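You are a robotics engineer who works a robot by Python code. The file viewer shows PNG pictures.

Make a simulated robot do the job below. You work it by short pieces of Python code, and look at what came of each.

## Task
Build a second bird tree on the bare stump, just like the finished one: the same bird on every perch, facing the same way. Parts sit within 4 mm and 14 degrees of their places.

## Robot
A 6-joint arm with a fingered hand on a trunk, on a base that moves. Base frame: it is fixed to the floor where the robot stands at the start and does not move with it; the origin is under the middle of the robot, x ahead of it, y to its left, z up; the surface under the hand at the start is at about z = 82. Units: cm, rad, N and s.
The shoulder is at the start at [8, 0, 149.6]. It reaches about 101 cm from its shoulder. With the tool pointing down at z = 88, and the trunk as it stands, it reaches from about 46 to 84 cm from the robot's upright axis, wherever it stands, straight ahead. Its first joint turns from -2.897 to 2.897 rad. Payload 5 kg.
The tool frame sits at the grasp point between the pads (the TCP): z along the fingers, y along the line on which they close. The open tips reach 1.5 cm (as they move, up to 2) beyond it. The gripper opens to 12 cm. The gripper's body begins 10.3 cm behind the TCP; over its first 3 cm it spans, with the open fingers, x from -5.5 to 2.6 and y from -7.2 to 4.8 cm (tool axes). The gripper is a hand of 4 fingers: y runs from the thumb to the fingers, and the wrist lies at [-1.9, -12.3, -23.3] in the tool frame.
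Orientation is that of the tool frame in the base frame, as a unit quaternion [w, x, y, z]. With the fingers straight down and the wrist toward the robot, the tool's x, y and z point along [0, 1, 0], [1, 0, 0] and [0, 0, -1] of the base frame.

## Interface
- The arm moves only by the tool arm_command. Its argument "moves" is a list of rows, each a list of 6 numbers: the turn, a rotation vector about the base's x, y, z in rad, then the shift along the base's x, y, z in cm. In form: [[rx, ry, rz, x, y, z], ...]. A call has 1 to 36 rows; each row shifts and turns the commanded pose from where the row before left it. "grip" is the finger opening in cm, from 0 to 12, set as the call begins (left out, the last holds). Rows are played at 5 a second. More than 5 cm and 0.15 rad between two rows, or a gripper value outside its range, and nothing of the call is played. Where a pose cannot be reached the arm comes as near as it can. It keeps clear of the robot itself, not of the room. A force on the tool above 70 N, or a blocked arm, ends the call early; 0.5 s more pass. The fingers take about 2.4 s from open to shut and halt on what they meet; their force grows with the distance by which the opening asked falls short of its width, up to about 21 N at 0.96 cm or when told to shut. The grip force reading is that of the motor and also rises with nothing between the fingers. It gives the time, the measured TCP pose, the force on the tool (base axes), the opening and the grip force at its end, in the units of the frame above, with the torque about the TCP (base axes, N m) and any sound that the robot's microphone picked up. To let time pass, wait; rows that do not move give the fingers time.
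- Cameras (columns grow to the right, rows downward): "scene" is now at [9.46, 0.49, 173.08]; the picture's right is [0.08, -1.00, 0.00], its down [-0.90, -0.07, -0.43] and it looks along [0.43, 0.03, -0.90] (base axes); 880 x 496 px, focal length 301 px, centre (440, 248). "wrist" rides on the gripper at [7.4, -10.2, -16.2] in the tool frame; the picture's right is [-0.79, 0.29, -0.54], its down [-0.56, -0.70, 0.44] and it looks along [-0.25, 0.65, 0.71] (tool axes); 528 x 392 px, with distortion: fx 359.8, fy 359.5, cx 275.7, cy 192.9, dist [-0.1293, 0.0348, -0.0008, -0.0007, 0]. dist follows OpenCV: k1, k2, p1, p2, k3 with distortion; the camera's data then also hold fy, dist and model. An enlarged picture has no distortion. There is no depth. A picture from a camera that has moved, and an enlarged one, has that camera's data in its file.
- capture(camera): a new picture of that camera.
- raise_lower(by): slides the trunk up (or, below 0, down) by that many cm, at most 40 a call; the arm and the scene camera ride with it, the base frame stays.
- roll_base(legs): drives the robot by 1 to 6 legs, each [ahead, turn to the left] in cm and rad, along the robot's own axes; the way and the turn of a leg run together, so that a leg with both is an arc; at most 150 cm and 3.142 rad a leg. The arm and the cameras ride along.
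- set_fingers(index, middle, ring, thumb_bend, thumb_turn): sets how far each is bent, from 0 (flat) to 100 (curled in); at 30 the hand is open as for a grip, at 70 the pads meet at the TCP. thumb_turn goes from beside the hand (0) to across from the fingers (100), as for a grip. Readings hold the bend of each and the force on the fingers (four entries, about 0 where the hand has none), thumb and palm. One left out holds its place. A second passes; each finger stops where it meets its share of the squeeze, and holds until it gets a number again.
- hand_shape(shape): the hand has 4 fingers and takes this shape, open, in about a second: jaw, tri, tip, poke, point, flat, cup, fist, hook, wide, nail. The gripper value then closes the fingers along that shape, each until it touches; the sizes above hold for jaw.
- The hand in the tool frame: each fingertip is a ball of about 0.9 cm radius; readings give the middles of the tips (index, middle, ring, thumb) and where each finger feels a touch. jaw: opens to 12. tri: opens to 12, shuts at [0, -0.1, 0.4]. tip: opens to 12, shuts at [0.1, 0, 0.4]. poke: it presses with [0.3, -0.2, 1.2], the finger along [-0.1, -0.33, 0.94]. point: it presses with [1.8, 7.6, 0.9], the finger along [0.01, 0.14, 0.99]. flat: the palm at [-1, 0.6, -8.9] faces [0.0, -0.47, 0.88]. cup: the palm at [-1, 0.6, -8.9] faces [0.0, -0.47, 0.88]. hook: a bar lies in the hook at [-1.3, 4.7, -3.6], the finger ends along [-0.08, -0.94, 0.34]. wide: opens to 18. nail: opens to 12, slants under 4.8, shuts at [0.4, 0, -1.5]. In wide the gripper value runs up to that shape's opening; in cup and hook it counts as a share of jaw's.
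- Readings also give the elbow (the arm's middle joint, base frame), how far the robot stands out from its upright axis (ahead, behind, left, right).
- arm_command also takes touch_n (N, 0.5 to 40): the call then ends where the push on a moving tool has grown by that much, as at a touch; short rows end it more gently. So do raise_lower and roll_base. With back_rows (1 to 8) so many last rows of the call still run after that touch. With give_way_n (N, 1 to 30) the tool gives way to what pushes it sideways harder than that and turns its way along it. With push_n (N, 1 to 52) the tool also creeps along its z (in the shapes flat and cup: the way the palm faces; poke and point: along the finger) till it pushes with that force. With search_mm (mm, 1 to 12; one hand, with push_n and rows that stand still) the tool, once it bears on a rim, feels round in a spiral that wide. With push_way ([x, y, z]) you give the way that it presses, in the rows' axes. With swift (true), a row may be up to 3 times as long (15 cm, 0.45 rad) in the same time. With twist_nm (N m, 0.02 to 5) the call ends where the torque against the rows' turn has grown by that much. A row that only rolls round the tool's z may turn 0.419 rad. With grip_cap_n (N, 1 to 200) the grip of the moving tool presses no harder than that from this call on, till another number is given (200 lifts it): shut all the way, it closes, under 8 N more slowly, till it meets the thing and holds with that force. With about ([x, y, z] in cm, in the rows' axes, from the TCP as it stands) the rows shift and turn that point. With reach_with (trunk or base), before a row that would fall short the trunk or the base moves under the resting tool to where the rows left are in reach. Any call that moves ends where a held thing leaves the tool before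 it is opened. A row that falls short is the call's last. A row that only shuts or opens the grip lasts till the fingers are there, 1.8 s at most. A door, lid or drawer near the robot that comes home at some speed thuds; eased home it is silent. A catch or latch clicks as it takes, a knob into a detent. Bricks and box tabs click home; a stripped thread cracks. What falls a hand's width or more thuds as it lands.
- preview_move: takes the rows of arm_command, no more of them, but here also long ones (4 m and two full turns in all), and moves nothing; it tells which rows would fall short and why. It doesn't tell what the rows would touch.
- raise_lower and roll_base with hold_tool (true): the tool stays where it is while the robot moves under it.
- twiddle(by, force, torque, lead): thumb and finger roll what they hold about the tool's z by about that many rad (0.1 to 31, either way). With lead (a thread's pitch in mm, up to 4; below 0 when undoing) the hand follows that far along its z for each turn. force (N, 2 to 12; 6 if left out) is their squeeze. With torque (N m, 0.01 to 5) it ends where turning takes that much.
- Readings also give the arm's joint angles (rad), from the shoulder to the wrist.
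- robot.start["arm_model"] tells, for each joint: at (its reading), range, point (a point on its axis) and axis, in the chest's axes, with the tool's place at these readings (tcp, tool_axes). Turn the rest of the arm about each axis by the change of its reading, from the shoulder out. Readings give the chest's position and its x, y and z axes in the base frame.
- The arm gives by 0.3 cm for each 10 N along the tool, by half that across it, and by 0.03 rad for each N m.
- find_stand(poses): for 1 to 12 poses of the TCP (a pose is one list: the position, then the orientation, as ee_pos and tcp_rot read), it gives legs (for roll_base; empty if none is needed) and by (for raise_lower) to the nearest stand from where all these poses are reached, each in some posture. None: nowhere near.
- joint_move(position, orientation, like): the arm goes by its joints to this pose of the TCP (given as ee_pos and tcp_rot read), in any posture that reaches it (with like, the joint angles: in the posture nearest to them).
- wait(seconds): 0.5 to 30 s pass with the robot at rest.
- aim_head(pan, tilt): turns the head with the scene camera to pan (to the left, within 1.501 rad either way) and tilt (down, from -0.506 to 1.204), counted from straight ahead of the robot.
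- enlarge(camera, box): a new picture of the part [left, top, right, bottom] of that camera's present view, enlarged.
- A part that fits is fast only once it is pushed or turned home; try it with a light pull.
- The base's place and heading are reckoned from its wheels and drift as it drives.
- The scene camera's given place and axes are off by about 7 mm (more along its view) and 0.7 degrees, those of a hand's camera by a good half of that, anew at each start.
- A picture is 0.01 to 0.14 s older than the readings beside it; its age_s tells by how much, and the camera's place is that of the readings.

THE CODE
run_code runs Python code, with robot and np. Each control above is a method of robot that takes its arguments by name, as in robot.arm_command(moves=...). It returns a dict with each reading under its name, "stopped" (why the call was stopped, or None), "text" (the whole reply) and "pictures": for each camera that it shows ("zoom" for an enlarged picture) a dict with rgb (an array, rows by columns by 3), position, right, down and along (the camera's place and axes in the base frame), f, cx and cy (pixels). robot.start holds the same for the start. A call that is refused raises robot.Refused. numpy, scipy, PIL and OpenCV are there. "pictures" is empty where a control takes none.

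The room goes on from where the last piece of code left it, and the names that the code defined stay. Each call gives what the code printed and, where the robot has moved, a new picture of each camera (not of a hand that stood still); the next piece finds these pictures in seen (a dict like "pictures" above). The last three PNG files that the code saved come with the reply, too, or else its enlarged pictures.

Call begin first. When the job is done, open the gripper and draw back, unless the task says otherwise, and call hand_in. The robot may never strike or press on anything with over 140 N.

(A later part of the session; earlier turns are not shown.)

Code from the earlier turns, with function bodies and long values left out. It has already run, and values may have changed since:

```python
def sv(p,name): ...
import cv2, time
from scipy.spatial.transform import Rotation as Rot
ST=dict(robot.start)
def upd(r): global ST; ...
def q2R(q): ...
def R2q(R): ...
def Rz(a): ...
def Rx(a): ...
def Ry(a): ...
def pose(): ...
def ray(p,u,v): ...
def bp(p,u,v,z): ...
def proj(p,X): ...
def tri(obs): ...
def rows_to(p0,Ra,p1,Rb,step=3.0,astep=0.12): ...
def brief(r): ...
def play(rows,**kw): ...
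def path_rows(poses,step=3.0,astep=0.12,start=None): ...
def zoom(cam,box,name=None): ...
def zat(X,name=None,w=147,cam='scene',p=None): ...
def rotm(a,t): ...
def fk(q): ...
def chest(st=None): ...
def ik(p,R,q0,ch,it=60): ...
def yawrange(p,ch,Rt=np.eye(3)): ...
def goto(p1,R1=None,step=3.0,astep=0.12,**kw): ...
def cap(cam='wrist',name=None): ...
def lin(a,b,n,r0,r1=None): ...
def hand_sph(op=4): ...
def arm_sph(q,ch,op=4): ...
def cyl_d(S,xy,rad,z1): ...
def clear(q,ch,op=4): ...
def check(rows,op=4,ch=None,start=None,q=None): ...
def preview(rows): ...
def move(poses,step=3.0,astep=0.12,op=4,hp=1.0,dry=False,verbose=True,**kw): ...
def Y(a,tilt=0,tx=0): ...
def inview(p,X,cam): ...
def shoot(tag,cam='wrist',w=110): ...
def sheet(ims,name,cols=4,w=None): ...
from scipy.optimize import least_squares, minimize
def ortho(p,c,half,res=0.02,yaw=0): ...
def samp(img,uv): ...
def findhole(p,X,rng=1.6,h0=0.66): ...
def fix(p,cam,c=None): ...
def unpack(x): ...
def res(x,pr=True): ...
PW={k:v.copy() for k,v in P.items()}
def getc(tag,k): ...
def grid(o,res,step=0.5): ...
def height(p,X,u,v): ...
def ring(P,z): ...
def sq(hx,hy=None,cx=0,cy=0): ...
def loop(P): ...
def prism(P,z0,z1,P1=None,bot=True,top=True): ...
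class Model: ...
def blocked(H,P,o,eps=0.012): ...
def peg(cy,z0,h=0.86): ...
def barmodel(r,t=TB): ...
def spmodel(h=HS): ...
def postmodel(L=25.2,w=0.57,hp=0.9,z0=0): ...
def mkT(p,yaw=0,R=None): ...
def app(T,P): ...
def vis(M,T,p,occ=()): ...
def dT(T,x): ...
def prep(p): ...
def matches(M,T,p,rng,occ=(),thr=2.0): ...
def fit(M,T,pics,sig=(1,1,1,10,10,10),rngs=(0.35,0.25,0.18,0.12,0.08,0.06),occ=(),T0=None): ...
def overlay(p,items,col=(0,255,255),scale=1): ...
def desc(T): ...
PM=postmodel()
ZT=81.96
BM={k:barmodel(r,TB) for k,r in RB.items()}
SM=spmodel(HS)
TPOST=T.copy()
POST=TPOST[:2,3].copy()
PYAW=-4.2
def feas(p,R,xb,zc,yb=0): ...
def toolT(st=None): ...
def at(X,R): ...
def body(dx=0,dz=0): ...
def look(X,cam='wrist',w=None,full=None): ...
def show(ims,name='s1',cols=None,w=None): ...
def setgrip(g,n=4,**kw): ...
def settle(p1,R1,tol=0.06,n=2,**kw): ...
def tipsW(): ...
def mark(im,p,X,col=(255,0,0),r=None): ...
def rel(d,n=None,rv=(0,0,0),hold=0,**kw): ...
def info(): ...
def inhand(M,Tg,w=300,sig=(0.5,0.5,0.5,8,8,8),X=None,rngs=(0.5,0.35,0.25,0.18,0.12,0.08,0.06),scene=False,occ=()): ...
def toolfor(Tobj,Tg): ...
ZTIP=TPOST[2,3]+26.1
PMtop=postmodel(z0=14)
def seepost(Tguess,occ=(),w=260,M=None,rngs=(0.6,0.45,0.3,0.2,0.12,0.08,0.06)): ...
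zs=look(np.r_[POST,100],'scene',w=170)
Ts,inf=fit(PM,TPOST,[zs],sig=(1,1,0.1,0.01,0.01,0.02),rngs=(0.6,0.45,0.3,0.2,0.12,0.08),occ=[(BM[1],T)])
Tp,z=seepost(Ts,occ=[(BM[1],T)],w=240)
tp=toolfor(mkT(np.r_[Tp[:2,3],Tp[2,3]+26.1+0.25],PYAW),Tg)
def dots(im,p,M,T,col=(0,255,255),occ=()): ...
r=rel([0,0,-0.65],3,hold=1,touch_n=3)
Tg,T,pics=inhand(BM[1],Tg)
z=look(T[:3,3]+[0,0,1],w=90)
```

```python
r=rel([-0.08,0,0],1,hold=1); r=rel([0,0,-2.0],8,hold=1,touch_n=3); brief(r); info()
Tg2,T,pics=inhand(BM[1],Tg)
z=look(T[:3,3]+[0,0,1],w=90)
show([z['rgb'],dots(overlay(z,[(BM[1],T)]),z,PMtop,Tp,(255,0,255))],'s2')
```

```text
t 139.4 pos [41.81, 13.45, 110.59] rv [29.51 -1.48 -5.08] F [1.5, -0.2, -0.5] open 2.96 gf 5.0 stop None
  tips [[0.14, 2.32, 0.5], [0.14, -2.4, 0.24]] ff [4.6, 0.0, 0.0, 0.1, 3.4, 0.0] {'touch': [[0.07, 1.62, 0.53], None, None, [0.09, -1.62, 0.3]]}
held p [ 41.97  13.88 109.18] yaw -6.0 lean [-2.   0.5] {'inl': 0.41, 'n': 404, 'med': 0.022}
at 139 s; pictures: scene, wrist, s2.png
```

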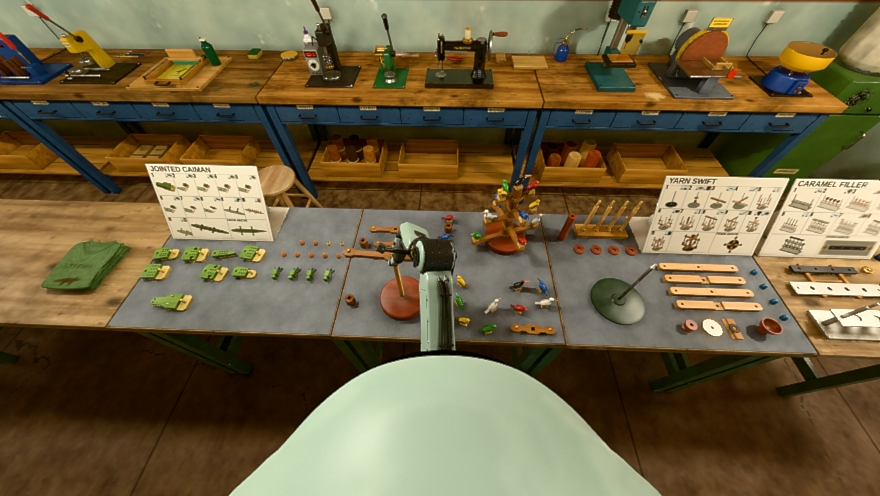

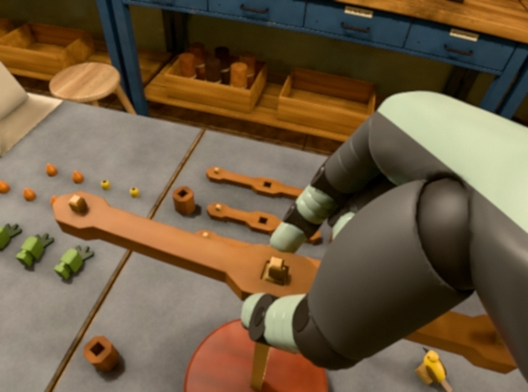

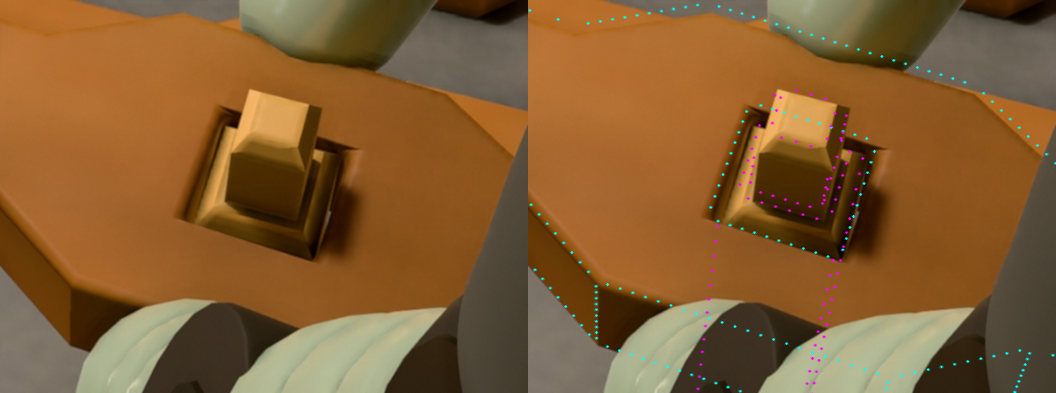

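```python
def mf(): return np.array(ST.get('mean force',ST['contact_force']))
def slide(zend,xy=None,chunk=3.0,tn=4,g=0.05):
    xy=np.array(ST['ee_pos'][:2]) if xy is None else np.array(xy,float)
    while ST['ee_pos'][2]>zend+0.15:
        p,R=pose(); dz=min(chunk,p[2]-zend); d=np.clip(xy-p[:2],-0.2,0.2)
        rows=[[0,0,0,float(d[0]),float(d[1]),0]]+[[0,0,0,0,0,-dz/6]]*6+[[0]*6]*3
        m,e,q=check(rows); assert e<3e-3 and m['arm_post']>1.5,(m,e)
        r=play(rows,touch_n=tn); F=mf(); print(r['ee_pos'],F,r['finger forces'][0],r['finger forces'][4],r['opening'],(r['stopped'] or '')[:40])
        if r['stopped']: return False
        xy=xy+np.clip(np.where(abs(F[:2])>0.5,F[:2]*g,0),-0.12,0.12)
    return True
ok=slide(88.0,[41.9,13.47]); info()
Tg2,T,pics=inhand(BM[1],Tg2)
zs=look(np.r_[POST,88],'scene',w=147)
show([overlay(p,[(BM[1],T)]) for p in pics],'s1'); show([zs['rgb']],'s2')
```

```text
[41.88, 13.39, 107.6] [-0.28  0.84 -0.29] 4.1 4.4 2.95 
[41.96, 13.57, 104.61] [-1.21 -0.61 -0.32] 3.6 4.8 2.95 
[41.79, 13.53, 101.66] [ 0.11  0.02 -0.78] 4.1 4.2 2.95 
[41.98, 13.53, 98.61] [0.02 2.   0.29] 3.8 4.2 2.86 
[41.88, 13.5, 95.63] [2.12 0.23 0.02] 6.2 4.2 2.97 
[41.79, 13.59, 92.55] [ 0.15 -0.49  0.05] 4.3 3.9 2.74 
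[41.93, 13.54, 89.54] [-0.23  0.09 -0.24] 4.0 4.3 2.74 
[42.08, 13.52, 88.05] [-0.54 -1.69  0.  ] 3.8 4.4 2.96 
  tips [[0.07, 2.18, 0.41], [0.06, -2.52, 0.41]] ff [3.8, 0.0, 0.0, 0.0, 4.4, 0.1] {'touch': [[0.07, 1.44, 0.4], None, None, [0.11, -1.73, 0.39]]}
held p [42.52 13.83 86.62] yaw -4.8 lean [-24.3   3.1] {'inl': 0.16, 'n': 155, 'med': 0.041}
at 158 s; pictures: scene, wrist, s1.png, s2.png
```

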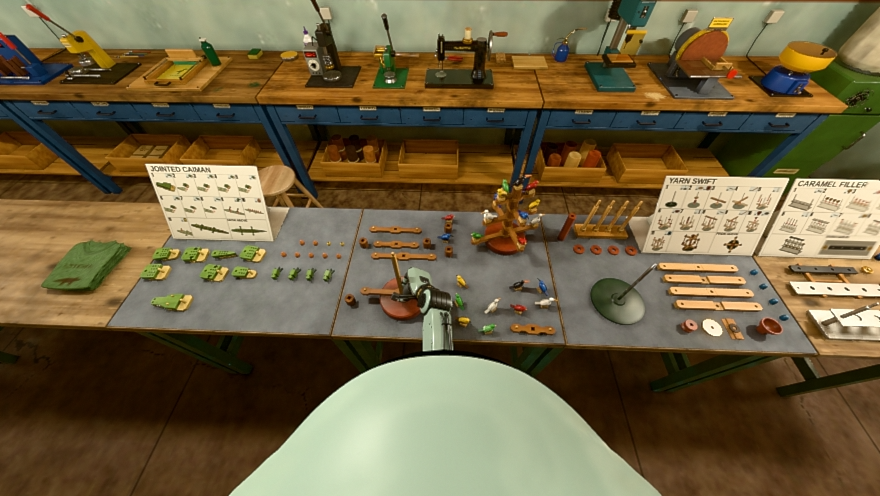

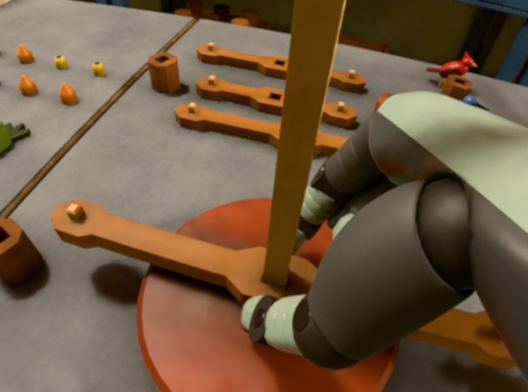

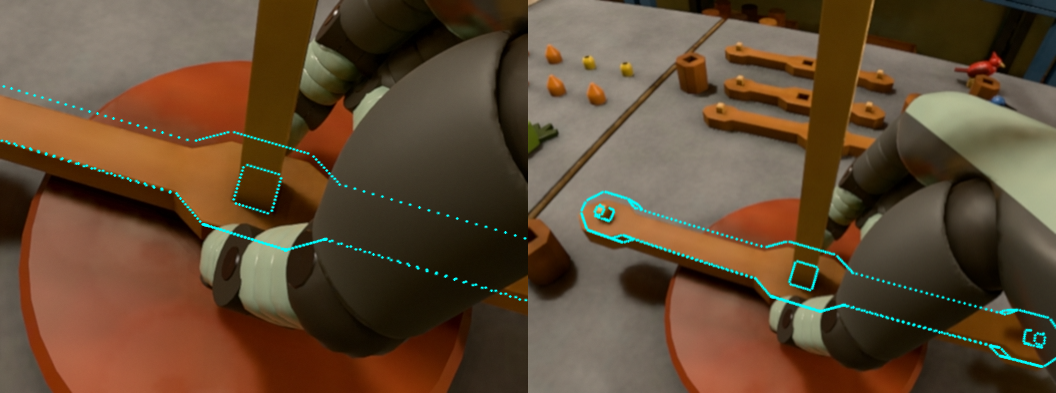

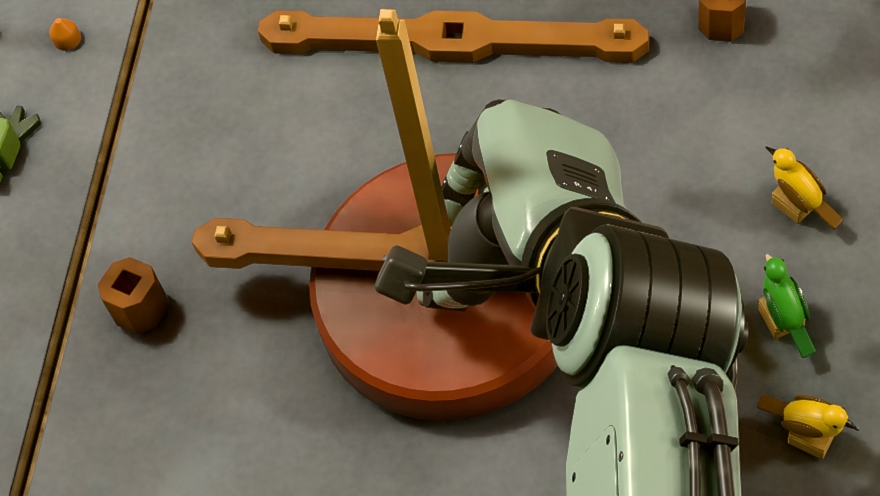

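```python
r=rel([-0.08,-0.05,-1.3],7,hold=2,touch_n=3); brief(r)
r=setgrip(4.3,6); brief(r)
def retreat(up=3.0,side=6.0,up2=8):
    p,R=pose(); d=-R[:,0].copy(); d[2]=0; d/=np.linalg.norm(d)
    move([(p+[0,0,up],R),(p+[0,0,up+1.5]+d*side,R),(p+[0,0,up+1.5+up2]+d*(side+2),R)],step=1.5,hp=0.3)
retreat()
zs=look(np.r_[POST,90],'scene',w=147)
Tb,inf=fit(BM[1],mkT(np.r_[POST,85.5],PYAW),[zs],sig=(0.3,0.3,0.3,0.01,0.01,5)); print(desc(Tb),inf)
Ts,inf=fit(PM,TPOST,[zs],sig=(1,1,0.1,0.01,0.01,2),occ=[(BM[1],Tb)]); print(desc(Ts),inf)
show([overlay(zs,[(BM[1],Tb),(PM,Ts)])],'s2')
for nm,X,yw in[('B',PW['sB'],-17.7),('D',PW['sD'],-5.7),('C',PW['sC'],-12.5),('A',PW['sA'],-27.2),('E',PW['sE'],-23.5)]:
    for xb,zc in[(-17,155.4),(-17,140),(-10,144)]:
        print(nm,xb,zc,[(int(yw+k),feas(X-[0,0,1.3],Y(yw+k,30),xb,zc)[:4]) for k in(-90,0,90)])
```

```text
t 159.8 pos [42.03, 13.5, 87.23] rv [29.51 -1.48 -5.08] F [0.2, 0.4, 0.3] open 2.88 gf 6.5 stop stopped in row 7: the force on the tool changed by as much as was asked; the commanded pose now lies on the row's line, as far along as the tool got
t 162.4 pos [41.98, 13.5, 87.26] rv [29.41 -1.39 -5.16] F [-1.3, -0.5, 2.7] open 4.45 gf 0.1 stop None
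t 165.5 pos [41.22, 5.47, 99.66] rv [29.51 -1.48 -5.08] F [-0.6, -0.1, 1.0] open 4.26 gf 0.0 stop None
p [41.9  13.68 85.81] yaw -5.1 lean [-0. -0.] {'inl': 0.64, 'n': 462, 'med': 0.021}
p [41.85 13.66 85.51] yaw -3.2 lean [-0.  0.] {'inl': 0.88, 'n': 248, 'med': 0.019}
B -17 155.4 [(-107, 'no'), (-17, 'no'), (72, 'no')]
B -17 140 [(-107, 'no'), (-17, '0.94'), (72, 'no')]
B -10 144 [(-107, '0.31'), (-17, '1.16'), (72, 'no')]
D -17 155.4 [(-95, 'no'), (-5, 'no'), (84, 'no')]
D -17 140 [(-95, '0.68'), (-5, '0.94'), (84, 'no')]
D -10 144 [(-95, '0.65'), (-5, '0.99'), (84, 'no')]
C -17 155.4 [(-102, 'no'), (-12, 'no'), (77, 'no')]
C -17 140 [(-102, 'no'), (-12, 'no'), (77, 'no')]
C -10 144 [(-102, 'no'), (-12, '0.44'), (77, 'no')]
A -17 155.4 [(-117, 'no'), (-27, 'no'), (62, 'no')]
A -17 140 [(-117, 'no'), (-27, 'no'), (62, 'no')]
A -10 144 [(-117, 'no'), (-27, '0.91'), (62, 'no')]
E -17 155.4 [(-113, 'no'), (-23, '1.13'), (66, 'no')]
E -17 140 [(-113, 'no'), (-23, '0.88'), (66, '0.52')]
E -10 144 [(-113, 'no'), (-23, '0.84'), (66, '0.54')]
at 165 s; pictures: scene, wrist, s2.png
```

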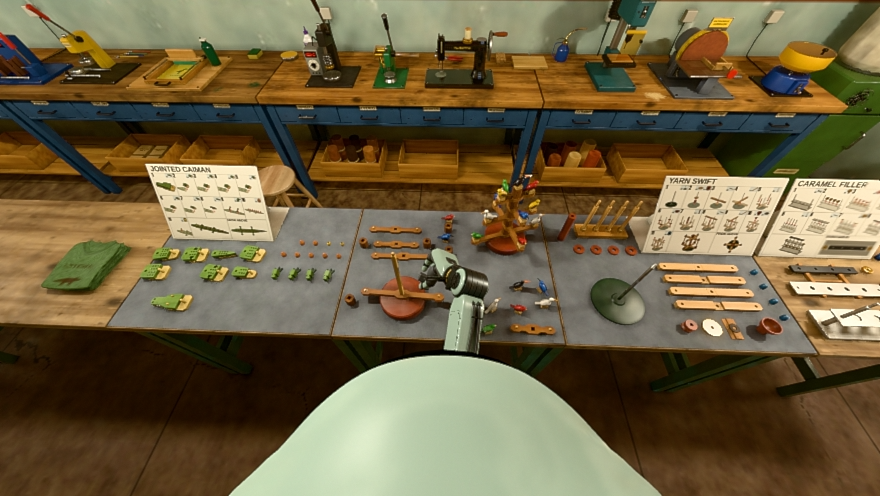

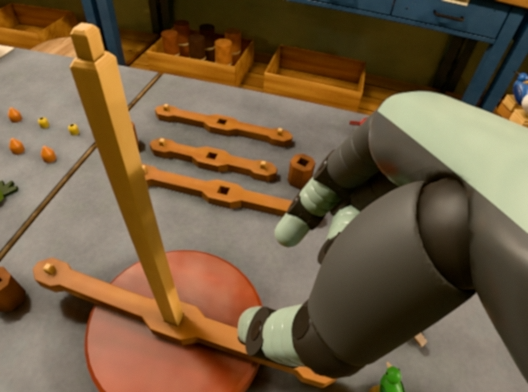

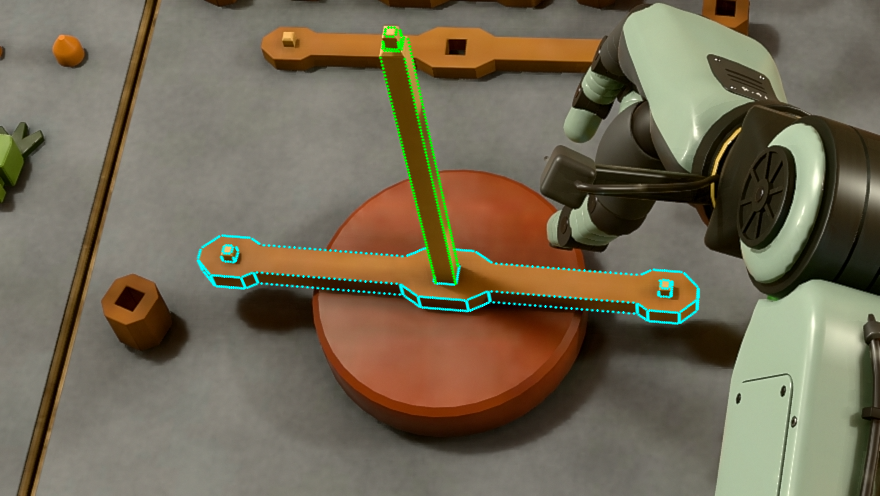

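```python
YAWS=[]
def postyaw(zc,w=100,T0=None):
    T0=Ts if T0 is None else T0
    z=look(np.r_[T0[:2,3],zc],w=w)
    T,inf=fit(PMtop,T0,[z],sig=(0.5,0.5,0.3,0.01,0.01,0.02),rngs=(0.5,0.3,0.2,0.1))
    T,inf=fit(PMtop,T,[z],sig=(0.5,0.5,0.3,0.01,0.01,5),rngs=(0.12,0.08,0.06,0.04,0.03)); print('postyaw',desc(T),inf); return T,z
T,z=postyaw(110); ims=[overlay(z,[(PMtop,T)])]
move(([47,0,103],Y(30,30))); T,z=postyaw(109.5,120); ims.append(overlay(z,[(PMtop,T)]))
show(ims,'s1')
OBJ={'b%d'%k:mkT(np.r_[PW['h%d'%k][:2],ZT],y) for k,y in[(2,-1.8),(3,-2.3),(4,-2.1),(5,-4.3)]}
for k,y in[('A',-27.2),('B',-17.7),('C',-12.5),('D',-5.7),('E',-23.5)]: OBJ['s'+k]=mkT(np.r_[PW['s'+k][:2],ZT],y)
def yawof(T): R=T[:3,:3]; return np.degrees(np.arctan2(R[1,0]-R[0,1],R[0,0]+R[1,1]))
WIDE=(0.7,0.55,0.4,0.25,0.15,0.1,0.07,0.06)
def locate(M,T,cam='wrist',w=None,rngs=WIDE,sy=5):
    z=look(T[:3,3]+[0,0,1.5],cam,w); T,inf=fit(M,T,[z],sig=(0.6,0.6,0.01,0.01,0.01,sy),rngs=rngs); print(cam,desc(T),inf); return T,z
move(([55,2,108],Y(-17.7,30))); body(dz=-14)
move(at(OBJ['sB'][:3,3]+[-1,-0.5,7],Y(-17.7,30)))
T,z=locate(SM,OBJ['sB'],w=180); show([overlay(z,[(SM,T)])],'s2'); OBJ['sB']=T
```

```text
postyaw p [41.57 13.57 85.53] yaw -2.4 lean [-0.  0.] {'inl': 0.93, 'n': 56, 'med': 0.009}
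t 167.2 pos [47.06, 0.25, 103.06] rv [29.01  7.62 29.5 ] F [0.5, 0.0, -1.4] open 4.27 gf 0.1 stop None
postyaw p [41.68 13.26 85.51] yaw -4.0 lean [-0.  0.] {'inl': 0.64, 'n': 57, 'med': 0.011}
t 169.2 pos [55.17, 1.89, 107.92] rv [ 30.13  -4.94 -17.61] F [0.7, -0.1, 0.8] open 4.27 gf 0.1 stop None
t 171.4 pos [55.13, 1.93, 94.16] rv [ 30.13  -4.94 -17.61] F [0.4, 0.3, -0.2] open 4.27 gf 0.1 stop None
  base [-16.75, 0.3, 0.001] [-16.71, -0.15, 141.32]
t 172.8 pos [64.95, 5.33, 89.33] rv [ 29.8   -4.61 -17.37] F [-0.8, -0.1, 0.0] open 4.27 gf 0.1 stop None
wrist p [65.84  5.96 81.96] yaw -17.7 lean [0. 0.] {'inl': 0.55, 'n': 161, 'med': 0.012}
at 173 s; pictures: scene, wrist, s1.png, s2.png
```

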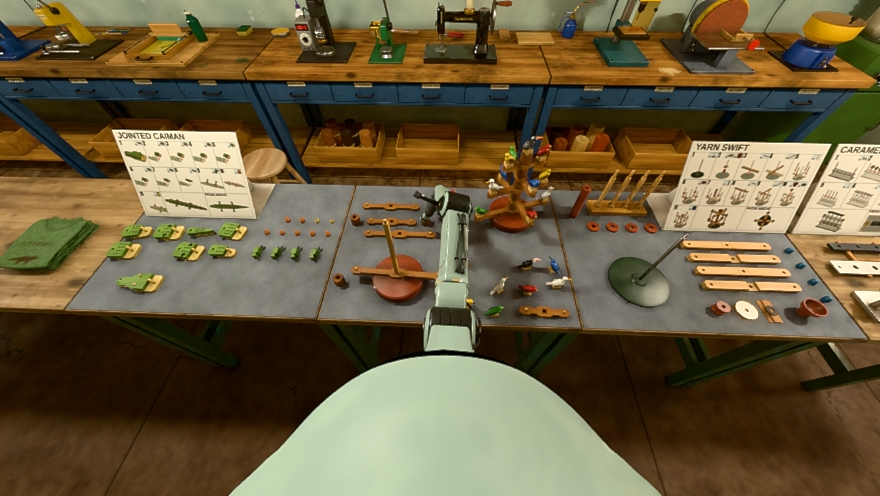

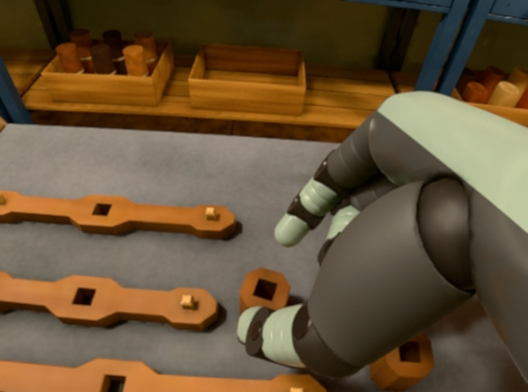

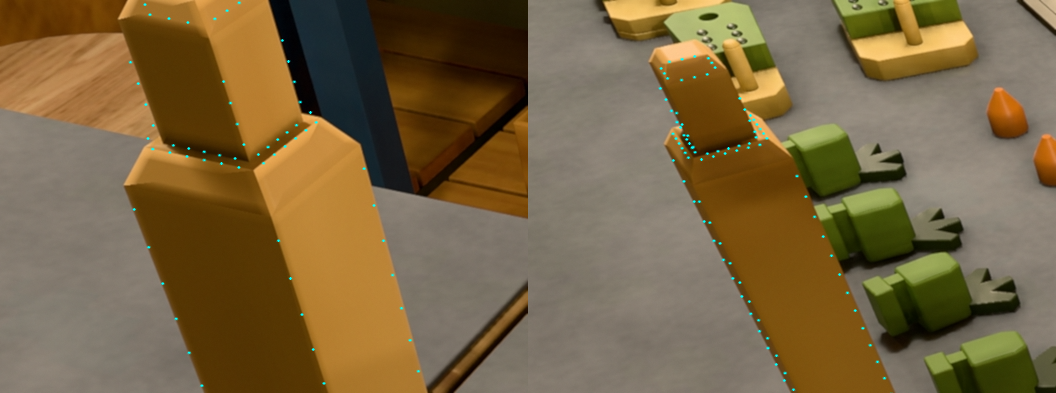

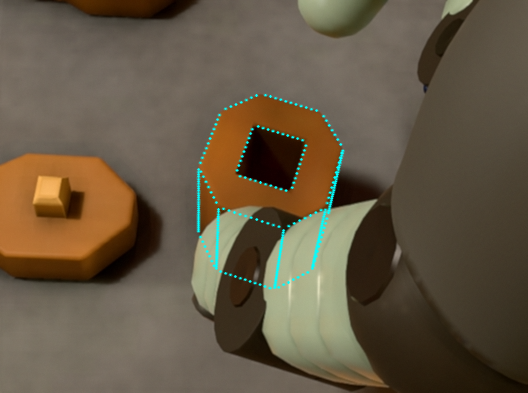

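```python
def pick(T,RG,h,op,above=3.0,capn=12,lift=2.0,tn=4,pre=True):
    G=T[:3,3]+[0,0,h]; setgrip(op,4)
    a=at(G+[0,0,above],RG); move(a,step=1.5,verbose=False); settle(*a,n=1)
    a=at(G,RG); p,R=pose(); r=rel(a[0]-p,int(above/0.5),hold=1,touch_n=tn); brief(r)
    if r['stopped'] and r['ee_pos'][2]-a[0][2]>0.45: raise RuntimeError('touched early')
    r=setgrip(0,8,grip_cap_n=capn); brief(r); info()
    Tg=np.linalg.inv(toolT())@T
    r=rel([0,0,lift],int(lift/0.5),hold=1); brief(r); info()
    return Tg
Tg=pick(OBJ['sB'],Y(-17.7,30),2.35,4.0,lift=3)
Tg,T,pics=inhand(SM,Tg,w=170,sig=(0.3,0.3,0.2,2,2,4),rngs=(0.35,0.25,0.18,0.12,0.08,0.06))
show([overlay(p,[(SM,T)]) for p in pics],'s1')
```

```text
t 176.6 pos [65.73, 5.74, 84.61] rv [ 29.86  -4.69 -17.11] F [-0.3, 0.3, 0.1] open 4.07 gf 0.1 stop None
t 179.2 pos [65.72, 5.74, 84.64] rv [ 29.86  -4.69 -17.11] F [0.3, -0.7, 0.0] open 2.68 gf 11.9 stop None
  tips [[0.09, 2.09, 0.54], [-0.03, -2.24, 0.27]] ff [10.6, 0.0, 0.0, 0.0, 10.5, 0.0] {'touch': [[0.07, 1.57, 0.5], None, None, [-0.02, -1.49, 0.33]]}
t 180.7 pos [65.79, 5.74, 87.66] rv [ 29.86  -4.69 -17.11] F [0.9, -0.4, 0.9] open 2.71 gf 12.3 stop None
  tips [[0.09, 2.09, 0.54], [0.09, -2.25, 0.28]] ff [10.8, 0.0, 0.1, 0.1, 10.9, 0.0] {'touch': [[0.13, 1.5, 0.42], None, None, [0.15, -1.46, 0.31]]}
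held p [66.03  5.94 84.99] yaw -17.1 lean [ 0.8 -0.3] {'inl': 0.65, 'n': 189, 'med': 0.006}
at 181 s; pictures: scene, wrist, s1.png
```

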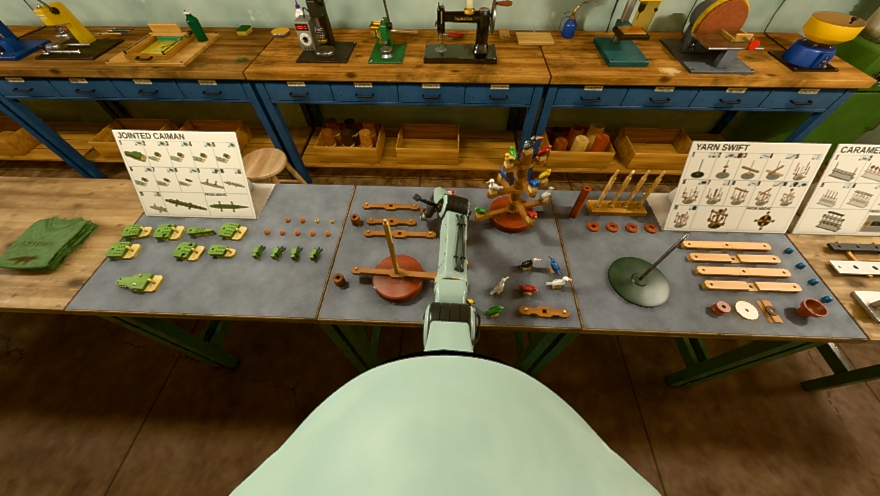

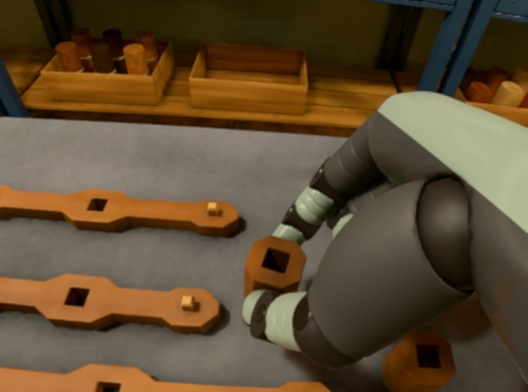

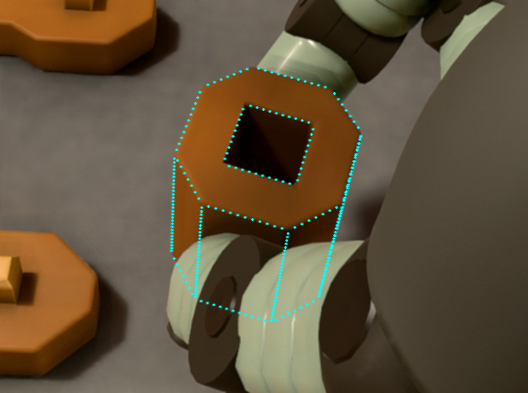

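```python
def postparts(w,wt,ch,hp,pw,z0=14,L=25.2):
    e,s1=prism(sq(w),z0,L-ch,top=False,bot=z0==0); e2,s2=prism(sq(w),L-ch,L,sq(wt),bot=False,top=False)
    e3,s3=prism(sq(pw),L,L+hp-0.2,top=False); e4,s4=prism(sq(pw),L+hp-0.2,L+hp,sq(pw-0.09),bot=False)
    return e+e2+e3+e4[:4],[s1,s2,s3,s4]
def fitdims(fn,d0,Ts_,pics,sigp,rngs=(0.15,0.1,0.07,0.05,0.04),ds=0.06):
    d=np.array(d0,float); Ts_=[t.copy() for t in Ts_]; T0=[t.copy() for t in Ts_]; nd=len(d); sg=np.array(sigp)*[1,1,1,.01745,.01745,.01745]
    for rng in rngs:
        E,S=fn(*d); M=Model(E,S,ds); A=np.array([e[0] for e in E]);B=np.array([e[1] for e in E]); ms=[]
        for p,T in zip(pics,Ts_):
            m=matches(M,T,p,rng); t=np.clip(np.einsum('nek,ek->ne',m[0][:,None]-A,B-A)/((B-A)**2).sum(1),0,1)
            j=np.linalg.norm(A+t[...,None]*(B-A)-m[0][:,None],axis=2).argmin(1); ms.append((m,j,t[np.arange(len(j)),j]))
        def f(x):
            E,_=fn(*(d+x[:nd]));A=np.array([e[0] for e in E]);B=np.array([e[1] for e in E]);o=[];pr=[(d+x[:nd]-d0)/0.1]
            for i,(m,j,t) in enumerate(ms):
                T=dT(Ts_[i],x[nd+6*i:nd+6*i+6]); o.append(np.sum((proj(pics[i],app(T,A[j]+t[:,None]*(B[j]-A[j])))-m[1])*m[2],1)/m[3]/0.03)
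                pr.append(np.r_[T[:3,3]-T0[i][:3,3],Rot.from_matrix(T[:3,:3]@T0[i][:3,:3].T).as_rotvec()]/sg)
            o=np.concatenate(o); o=np.sign(o)*np.sqrt(np.log1p(o**2)); return np.r_[o,np.concatenate(pr)]
        x=least_squares(f,np.zeros(nd+6*len(pics)),x_scale=0.01,max_nfev=15).x
        d=d+x[:nd]; Ts_=[dT(T,x[nd+6*i:nd+6*i+6]) for i,T in enumerate(Ts_)]
    return d,Ts_
p,R=pose(); move((p+[-4,0,12.5],R),step=2); body(dz=14)
ZTIP=111.65
def beside(Tg,yaw,off=(-4.8,-3.5),dz=1.0):
    tp=toolfor(mkT(np.r_[POST+(Rz(yaw-PYAW)@np.r_[off,0])[:2],ZTIP+dz],yaw),Tg)
    p,R=pose(); zz=max(p[2],tp[0][2]+1.5)
    move([(np.r_[p[:2],zz],R),(np.r_[tp[0][:2],zz],tp[1]),tp],step=2.5); settle(*tp,n=1)
POST=np.array([41.9,13.7]); PYAW=-3.3
beside(Tg,PYAW,off=(-2.0,-4.5),dz=0.6)
Tg,T,pics=inhand(SM,Tg,w=170,sig=(0.3,0.3,0.1,1.5,1.5,4),rngs=(0.25,0.18,0.12,0.08,0.06))
z=look(np.r_[POST,110],w=100)
PMtop=Model(*postparts(0.59,0.42,0.3,0.95,0.355),0.08)
Tp,inf=fit(PMtop,mkT(np.r_[POST,85.5],PYAW),[z],sig=(1,1,0.1,0.01,0.01,0.02),rngs=WIDE); print(desc(Tp),inf)
z0=getc('w0','tip'); Tq,inf=fit(PMtop,TPOST,[z0],sig=(1,1,0.1,0.01,0.01,0.02),rngs=WIDE[3:])
d,TT=fitdims(postparts,[0.59,0.42,0.3,0.95,0.355],[Tp,Tq],[z,z0],(0.15,0.15,0.1,0.1,0.1,3)); print(d.round(3).tolist(),[desc(t) for t in TT])
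M=Model(*postparts(*d),0.08)
show([overlay(z,[(M,TT[0])]),overlay(z0,[(M,TT[1])])],'s1')
```

```text
t 182.6 pos [61.66, 5.93, 100.1] rv [ 29.88  -4.69 -17.2 ] F [0.2, 0.3, 1.2] open 2.59 gf 12.1 stop None
t 184.8 pos [61.64, 5.81, 113.98] rv [ 29.78  -4.61 -17.11] F [-0.6, 0.8, -0.7] open 2.61 gf 11.5 stop None
  base [-16.75, 0.3, 0.001] [-16.6, -0.1, 155.35]
t 187.6 pos [39.7, 8.91, 114.88] rv [30.11 -1.89 -3.77] F [0.2, 0.8, -0.3] open 2.64 gf 11.6 stop None
held p [ 39.84   9.35 112.16] yaw -2.7 lean [-0.4  0.6] {'inl': 0.66, 'n': 193, 'med': 0.008}
p [41.75 13.76 85.47] yaw -3.3 lean [-0.  0.] {'inl': 0.9, 'n': 132, 'med': 0.009}
[0.585, 0.562, 0.268, 1.179, 0.342] ['p [41.75 13.71 85.48] yaw -3.0 lean [-0.   0.1]', 'p [41.92 13.47 85.45] yaw -2.9 lean [-0.1  0. ]']
at 188 s; pictures: scene, wrist, s1.png
```

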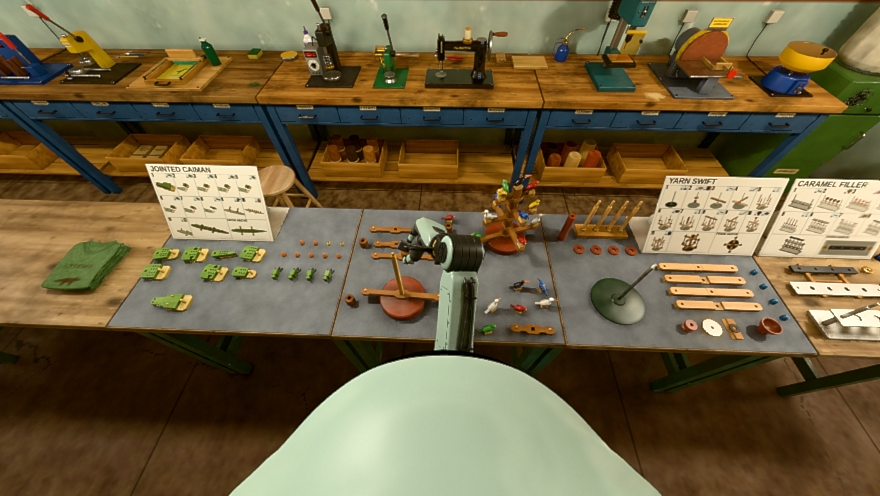

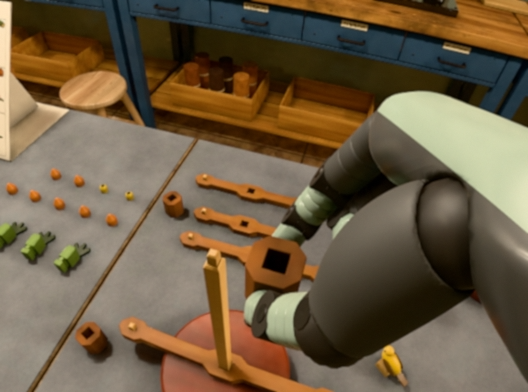

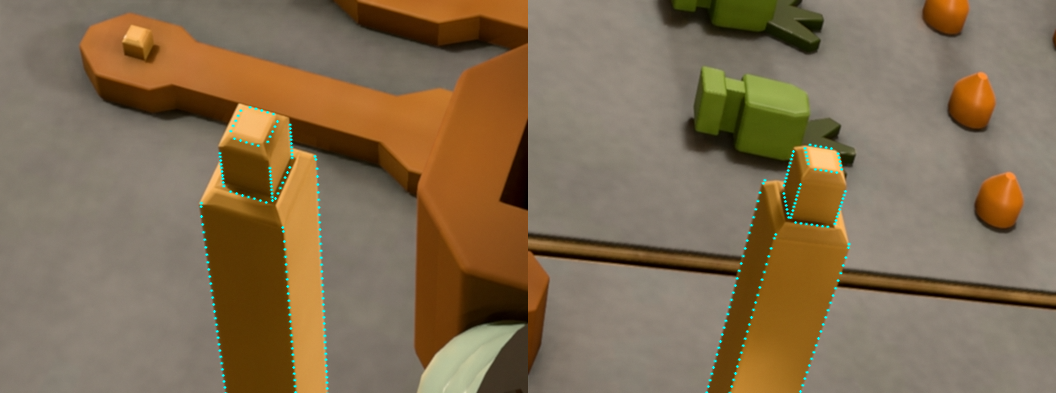

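```python
PMtop=Model(*postparts(0.585,0.43,0.3,1.16,0.345),0.08); PM=Model(*postparts(0.585,0.43,0.3,1.16,0.345,z0=0),0.12); HP=26.36
PYAW=-3.0; ZTIP=111.85; Tp=TT[0]
def over(Tp,Tg,yaw,gap=0.4):
    tp=toolfor(mkT(np.r_[Tp[:2,3],Tp[2,3]+HP+gap],yaw),Tg); p,R=pose(); zz=max(p[2],tp[0][2]+0.4)
    move([(np.r_[p[:2],zz],R),(np.r_[tp[0][:2],zz],tp[1]),tp],step=1,hp=-2,verbose=False); settle(*tp,n=3,tol=0.05); brief(ST); print('   err',ST['ee_pos']-tp[0]); return tp
tp=over(Tp,Tg,PYAW)
r=rel([0,0,-1.2],4,hold=1,touch_n=3); brief(r)
if not r['stopped']:
    d=tp[0]-ST['ee_pos']; rel([d[0],d[1],0],1)
    r=rel([0,0,-2.8],10,hold=3,touch_n=3); brief(r); print(mf()); info()
Tg2,T,pics=inhand(SM,Tg,w=170,sig=(0.3,0.3,0.1,3,3,4),rngs=(0.25,0.18,0.12,0.08,0.06))
show([pics[0]['rgb'],dots(overlay(pics[0],[(SM,T)]),pics[0],PMtop,Tp,(255,0,255))],'s1')
```

```text
t 191.6 pos [41.67, 13.21, 114.99] rv [30.5  -1.64 -3.12] F [0.0, -0.1, 0.1] open 2.64 gf 12.2 stop None
   err [-0.04  0.    0.07]
t 192.9 pos [41.68, 13.24, 113.8] rv [30.5  -1.48 -3.12] F [-1.3, -0.5, -0.4] open 2.64 gf 11.5 stop None
t 195.3 pos [41.73, 13.36, 112.72] rv [30.5  -1.64 -3.12] F [0.7, 0.4, -0.5] open 2.67 gf 12.3 stop stopped in row 6: the force on the tool changed by as much as was asked; the commanded pose now lies on the row's line, as far along as the tool got
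[ 0.7  0.4 -0.5]
  tips [[0.08, 2.23, 0.57], [0.09, -2.23, 0.3]] ff [11.6, 0.0, 0.0, 0.1, 9.9, 0.0] {'touch': [[0.14, 1.6, 0.49], None, None, [0.18, -1.46, 0.27]]}
held p [ 41.83  13.78 110.04] yaw -3.1 lean [-0.3 -0.4] {'inl': 0.67, 'n': 195, 'med': 0.007}
at 195 s; pictures: scene, wrist, s1.png
```

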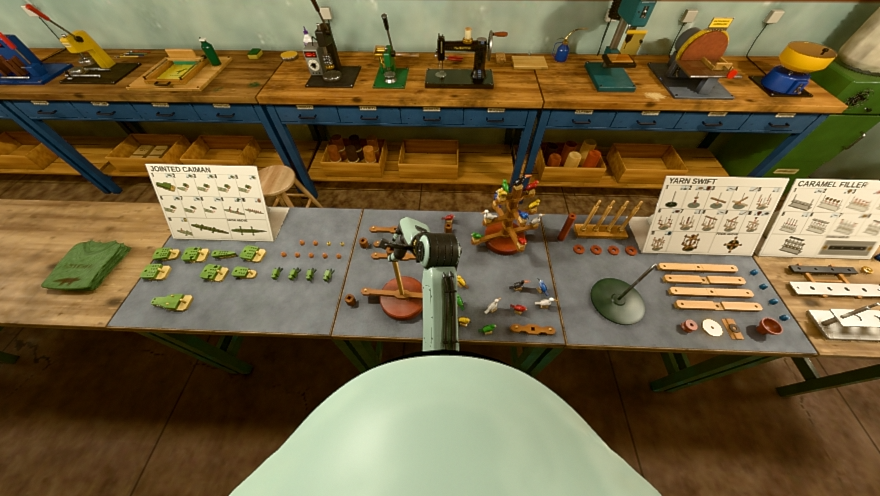

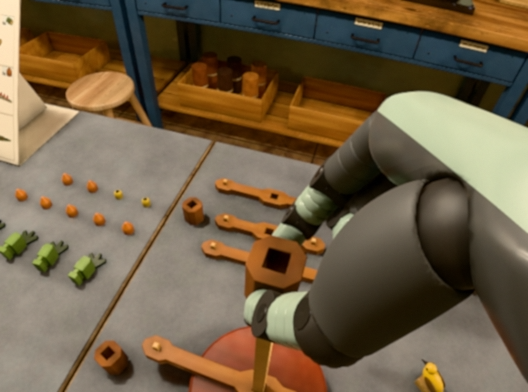

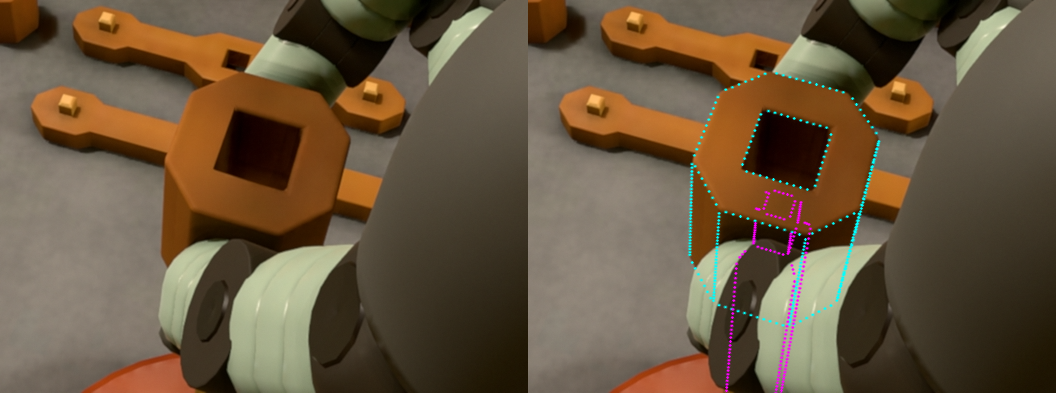

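```python
def zfor(zb,Tg): return ST['ee_pos'][2]+zb-(toolT()@Tg)[2,3]
ZS=85.62
ok=slide(zfor(ZS+1.4+0.6,Tg),[41.8,13.36],tn=5,chunk=3.0); info()
```

```text
[41.89, 13.4, 109.7] [0.69 0.9  0.16] 10.9 10.6 2.68 
[41.67, 13.28, 106.72] [2.87 0.42 0.54] 12.2 9.6 2.72 
[42.01, 13.54, 103.63] [ 0.03 -0.57 -0.17] 10.8 10.6 2.5 
[41.86, 13.25, 100.57] [-0.06  1.9   0.66] 10.6 10.5 2.41 
[42.0, 13.38, 97.94] [-1.99 -3.19  1.66] 10.3 12.0 2.42 
[41.71, 13.37, 94.67] [ 1.36 -0.54  0.41] 11.6 10.7 2.46 
[41.96, 13.33, 91.74] [-3.22 -0.17  1.51] 9.6 12.6 2.46 
[41.89, 13.32, 90.19] [ 0.69 -0.08 -0.47] 11.2 10.7 2.46 
  tips [[0.06, 2.09, 0.5], [-0.05, -2.28, 0.32]] ff [11.2, 0.0, 0.0, 0.0, 10.7, 0.0] {'touch': [[0.07, 1.52, 0.48], None, None, [0.11, -1.48, 0.38]]}
at 213 s; pictures: scene, wrist
```

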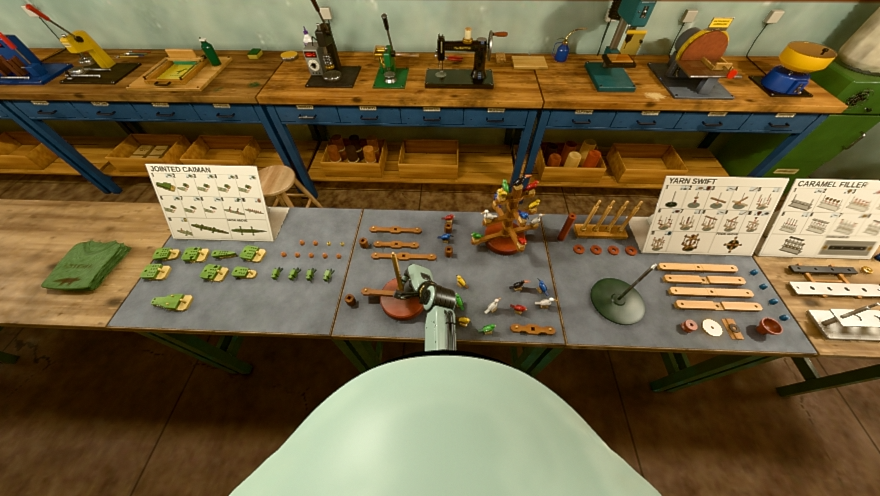

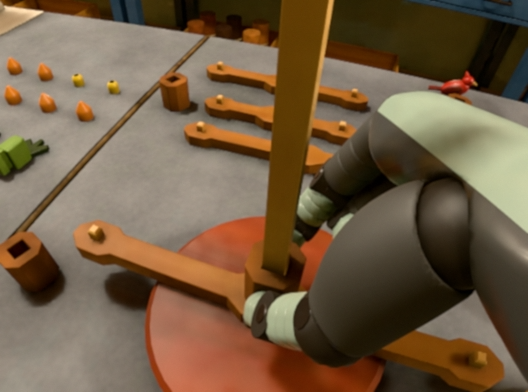

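```python
def slide(zend,xy=None,chunk=3.0,tn=5,g=0.04):
    xy=np.array(ST['ee_pos'][:2]) if xy is None else np.array(xy,float)
    while ST['ee_pos'][2]>zend+0.15:
        p,R=pose(); dz=min(chunk,p[2]-zend); d=np.clip(0.45*(xy-p[:2]),-0.12,0.12)
        rows=[[0,0,0,float(d[0])/6,float(d[1])/6,-dz/6]]*6+[[0]*6]*3
        m,e,q=check(rows); assert e<3e-3 and m['arm_post']>1.5,(m,e)
        r=play(rows,touch_n=tn); F=mf(); print(r['ee_pos'],F,r['finger forces'][0],r['finger forces'][4],r['opening'],(r['stopped'] or '')[:40])
        if r['stopped']: return False
        tgt=np.array(r['ee_pos'][:2])+np.clip(F[:2]*g*2,-0.2,0.2); xy=xy+np.where(abs(F[:2])>0.6,0.5*(tgt-xy),0)
    return True
r=rel([0,0,-0.9],5,hold=2,touch_n=3); brief(r); print((toolT()@Tg)[:3,3])
r=setgrip(4.2,6); brief(r); retreat(up=3.0,side=6,up2=8)
def treeview(w=147,zc=94):
    return look(np.r_[POST,zc],'scene',w=w)
zs=treeview()
Tb,inf=fit(BM[1],Tb,[zs],sig=(0.3,0.3,0.1,0.01,0.01,5)); print(desc(Tb),inf)
Ts,inf=fit(PMtop,Ts,[zs],sig=(1,1,0.05,0.01,0.01,0.1)); print(desc(Ts),inf)
show([overlay(zs,[(BM[1],Tb),(PMtop,Ts),(SM,mkT(Tb[:3,3]+[0,0,1.4],PYAW))])],'s2')
```

```text
t 215.0 pos [41.92, 13.32, 89.4] rv [30.5  -1.48 -3.28] F [2.2, 1.1, 0.0] open 2.47 gf 12.2 stop stopped in row 7: the force on the tool changed by as much as was asked; the commanded pose now lies on the row's line, as far along as the tool got
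[41.96 13.81 86.72]
t 217.4 pos [41.91, 13.32, 89.39] rv [30.5  -1.48 -3.28] F [1.0, -0.2, 1.1] open 4.19 gf 0.1 stop None
t 220.4 pos [41.38, 5.25, 102.14] rv [30.42 -1.56 -3.28] F [-0.6, -0.5, 1.0] open 4.19 gf 0.1 stop None
p [41.86 13.57 85.81] yaw -5.1 lean [-0. -0.] {'inl': 0.57, 'n': 409, 'med': 0.024}
p [41.73 13.53 85.51] yaw -3.2 lean [-0.  0.] {'inl': 0.93, 'n': 216, 'med': 0.008}
at 220 s; pictures: scene, wrist, s2.png
```

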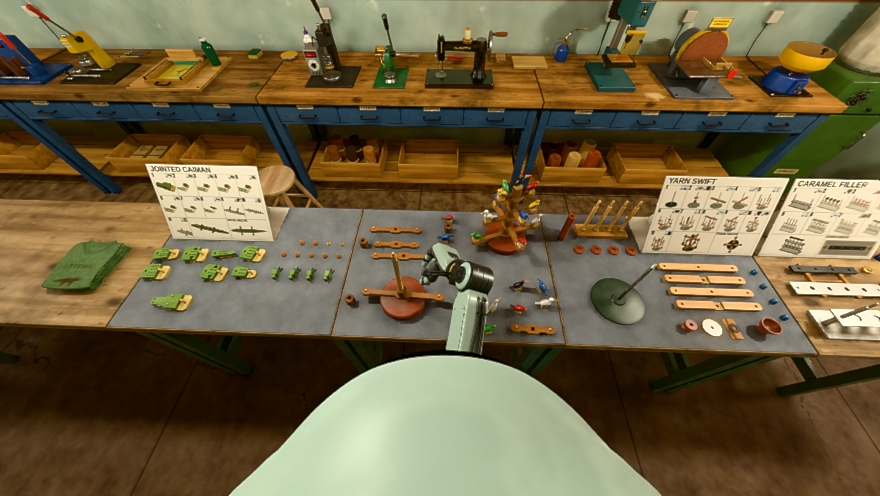

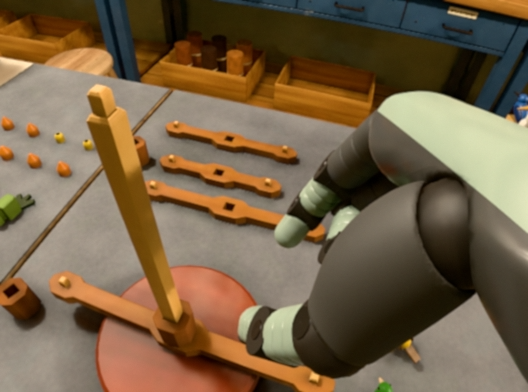

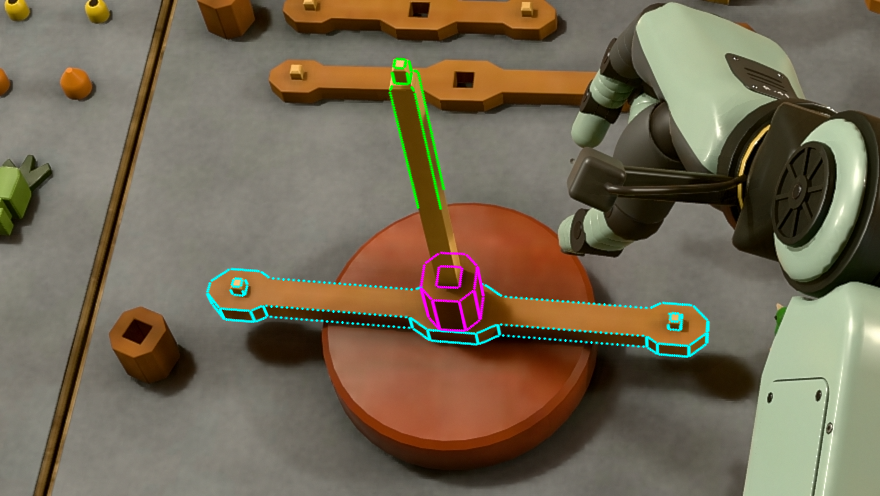

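```python
POST=np.array([41.8,13.65])
R2=Y(-1.8,38)
move([([52,3,106],R2)]); body(dz=-14)
setgrip(4.0)
move([at([59.5,8,91],R2),at([59.5,14.5,87.0],R2)],step=2)
T,z=locate(BM[2],OBJ['b2'],w=300); OBJ['b2']=T
zs=look([60,12,86],'scene',w=120)
show([overlay(z,[(BM[2],T)])],'s1'); show([overlay(zs,[(BM[2],T)])],'s2')
```

```text
t 221.7 pos [52.09, 3.0, 105.8] rv [38.05 -0.41 -1.4 ] F [-1.0, -0.5, 0.1] open 4.16 gf 0.1 stop None
t 223.9 pos [52.06, 3.15, 91.72] rv [37.97 -0.66 -1.4 ] F [0.1, 0.5, -0.5] open 4.16 gf 0.1 stop None
  base [-16.75, 0.3, 0.001] [-16.82, -0.04, 141.45]
t 227.2 pos [59.37, 14.02, 87.13] rv [37.97 -0.5  -1.9 ] F [-0.5, 0.3, -1.0] open 4.02 gf 0.0 stop None
wrist p [60.18 15.02 81.96] yaw -1.9 lean [ 0. -0.] {'inl': 0.46, 'n': 211, 'med': 0.013}
at 227 s; pictures: scene, wrist, s1.png, s2.png
```

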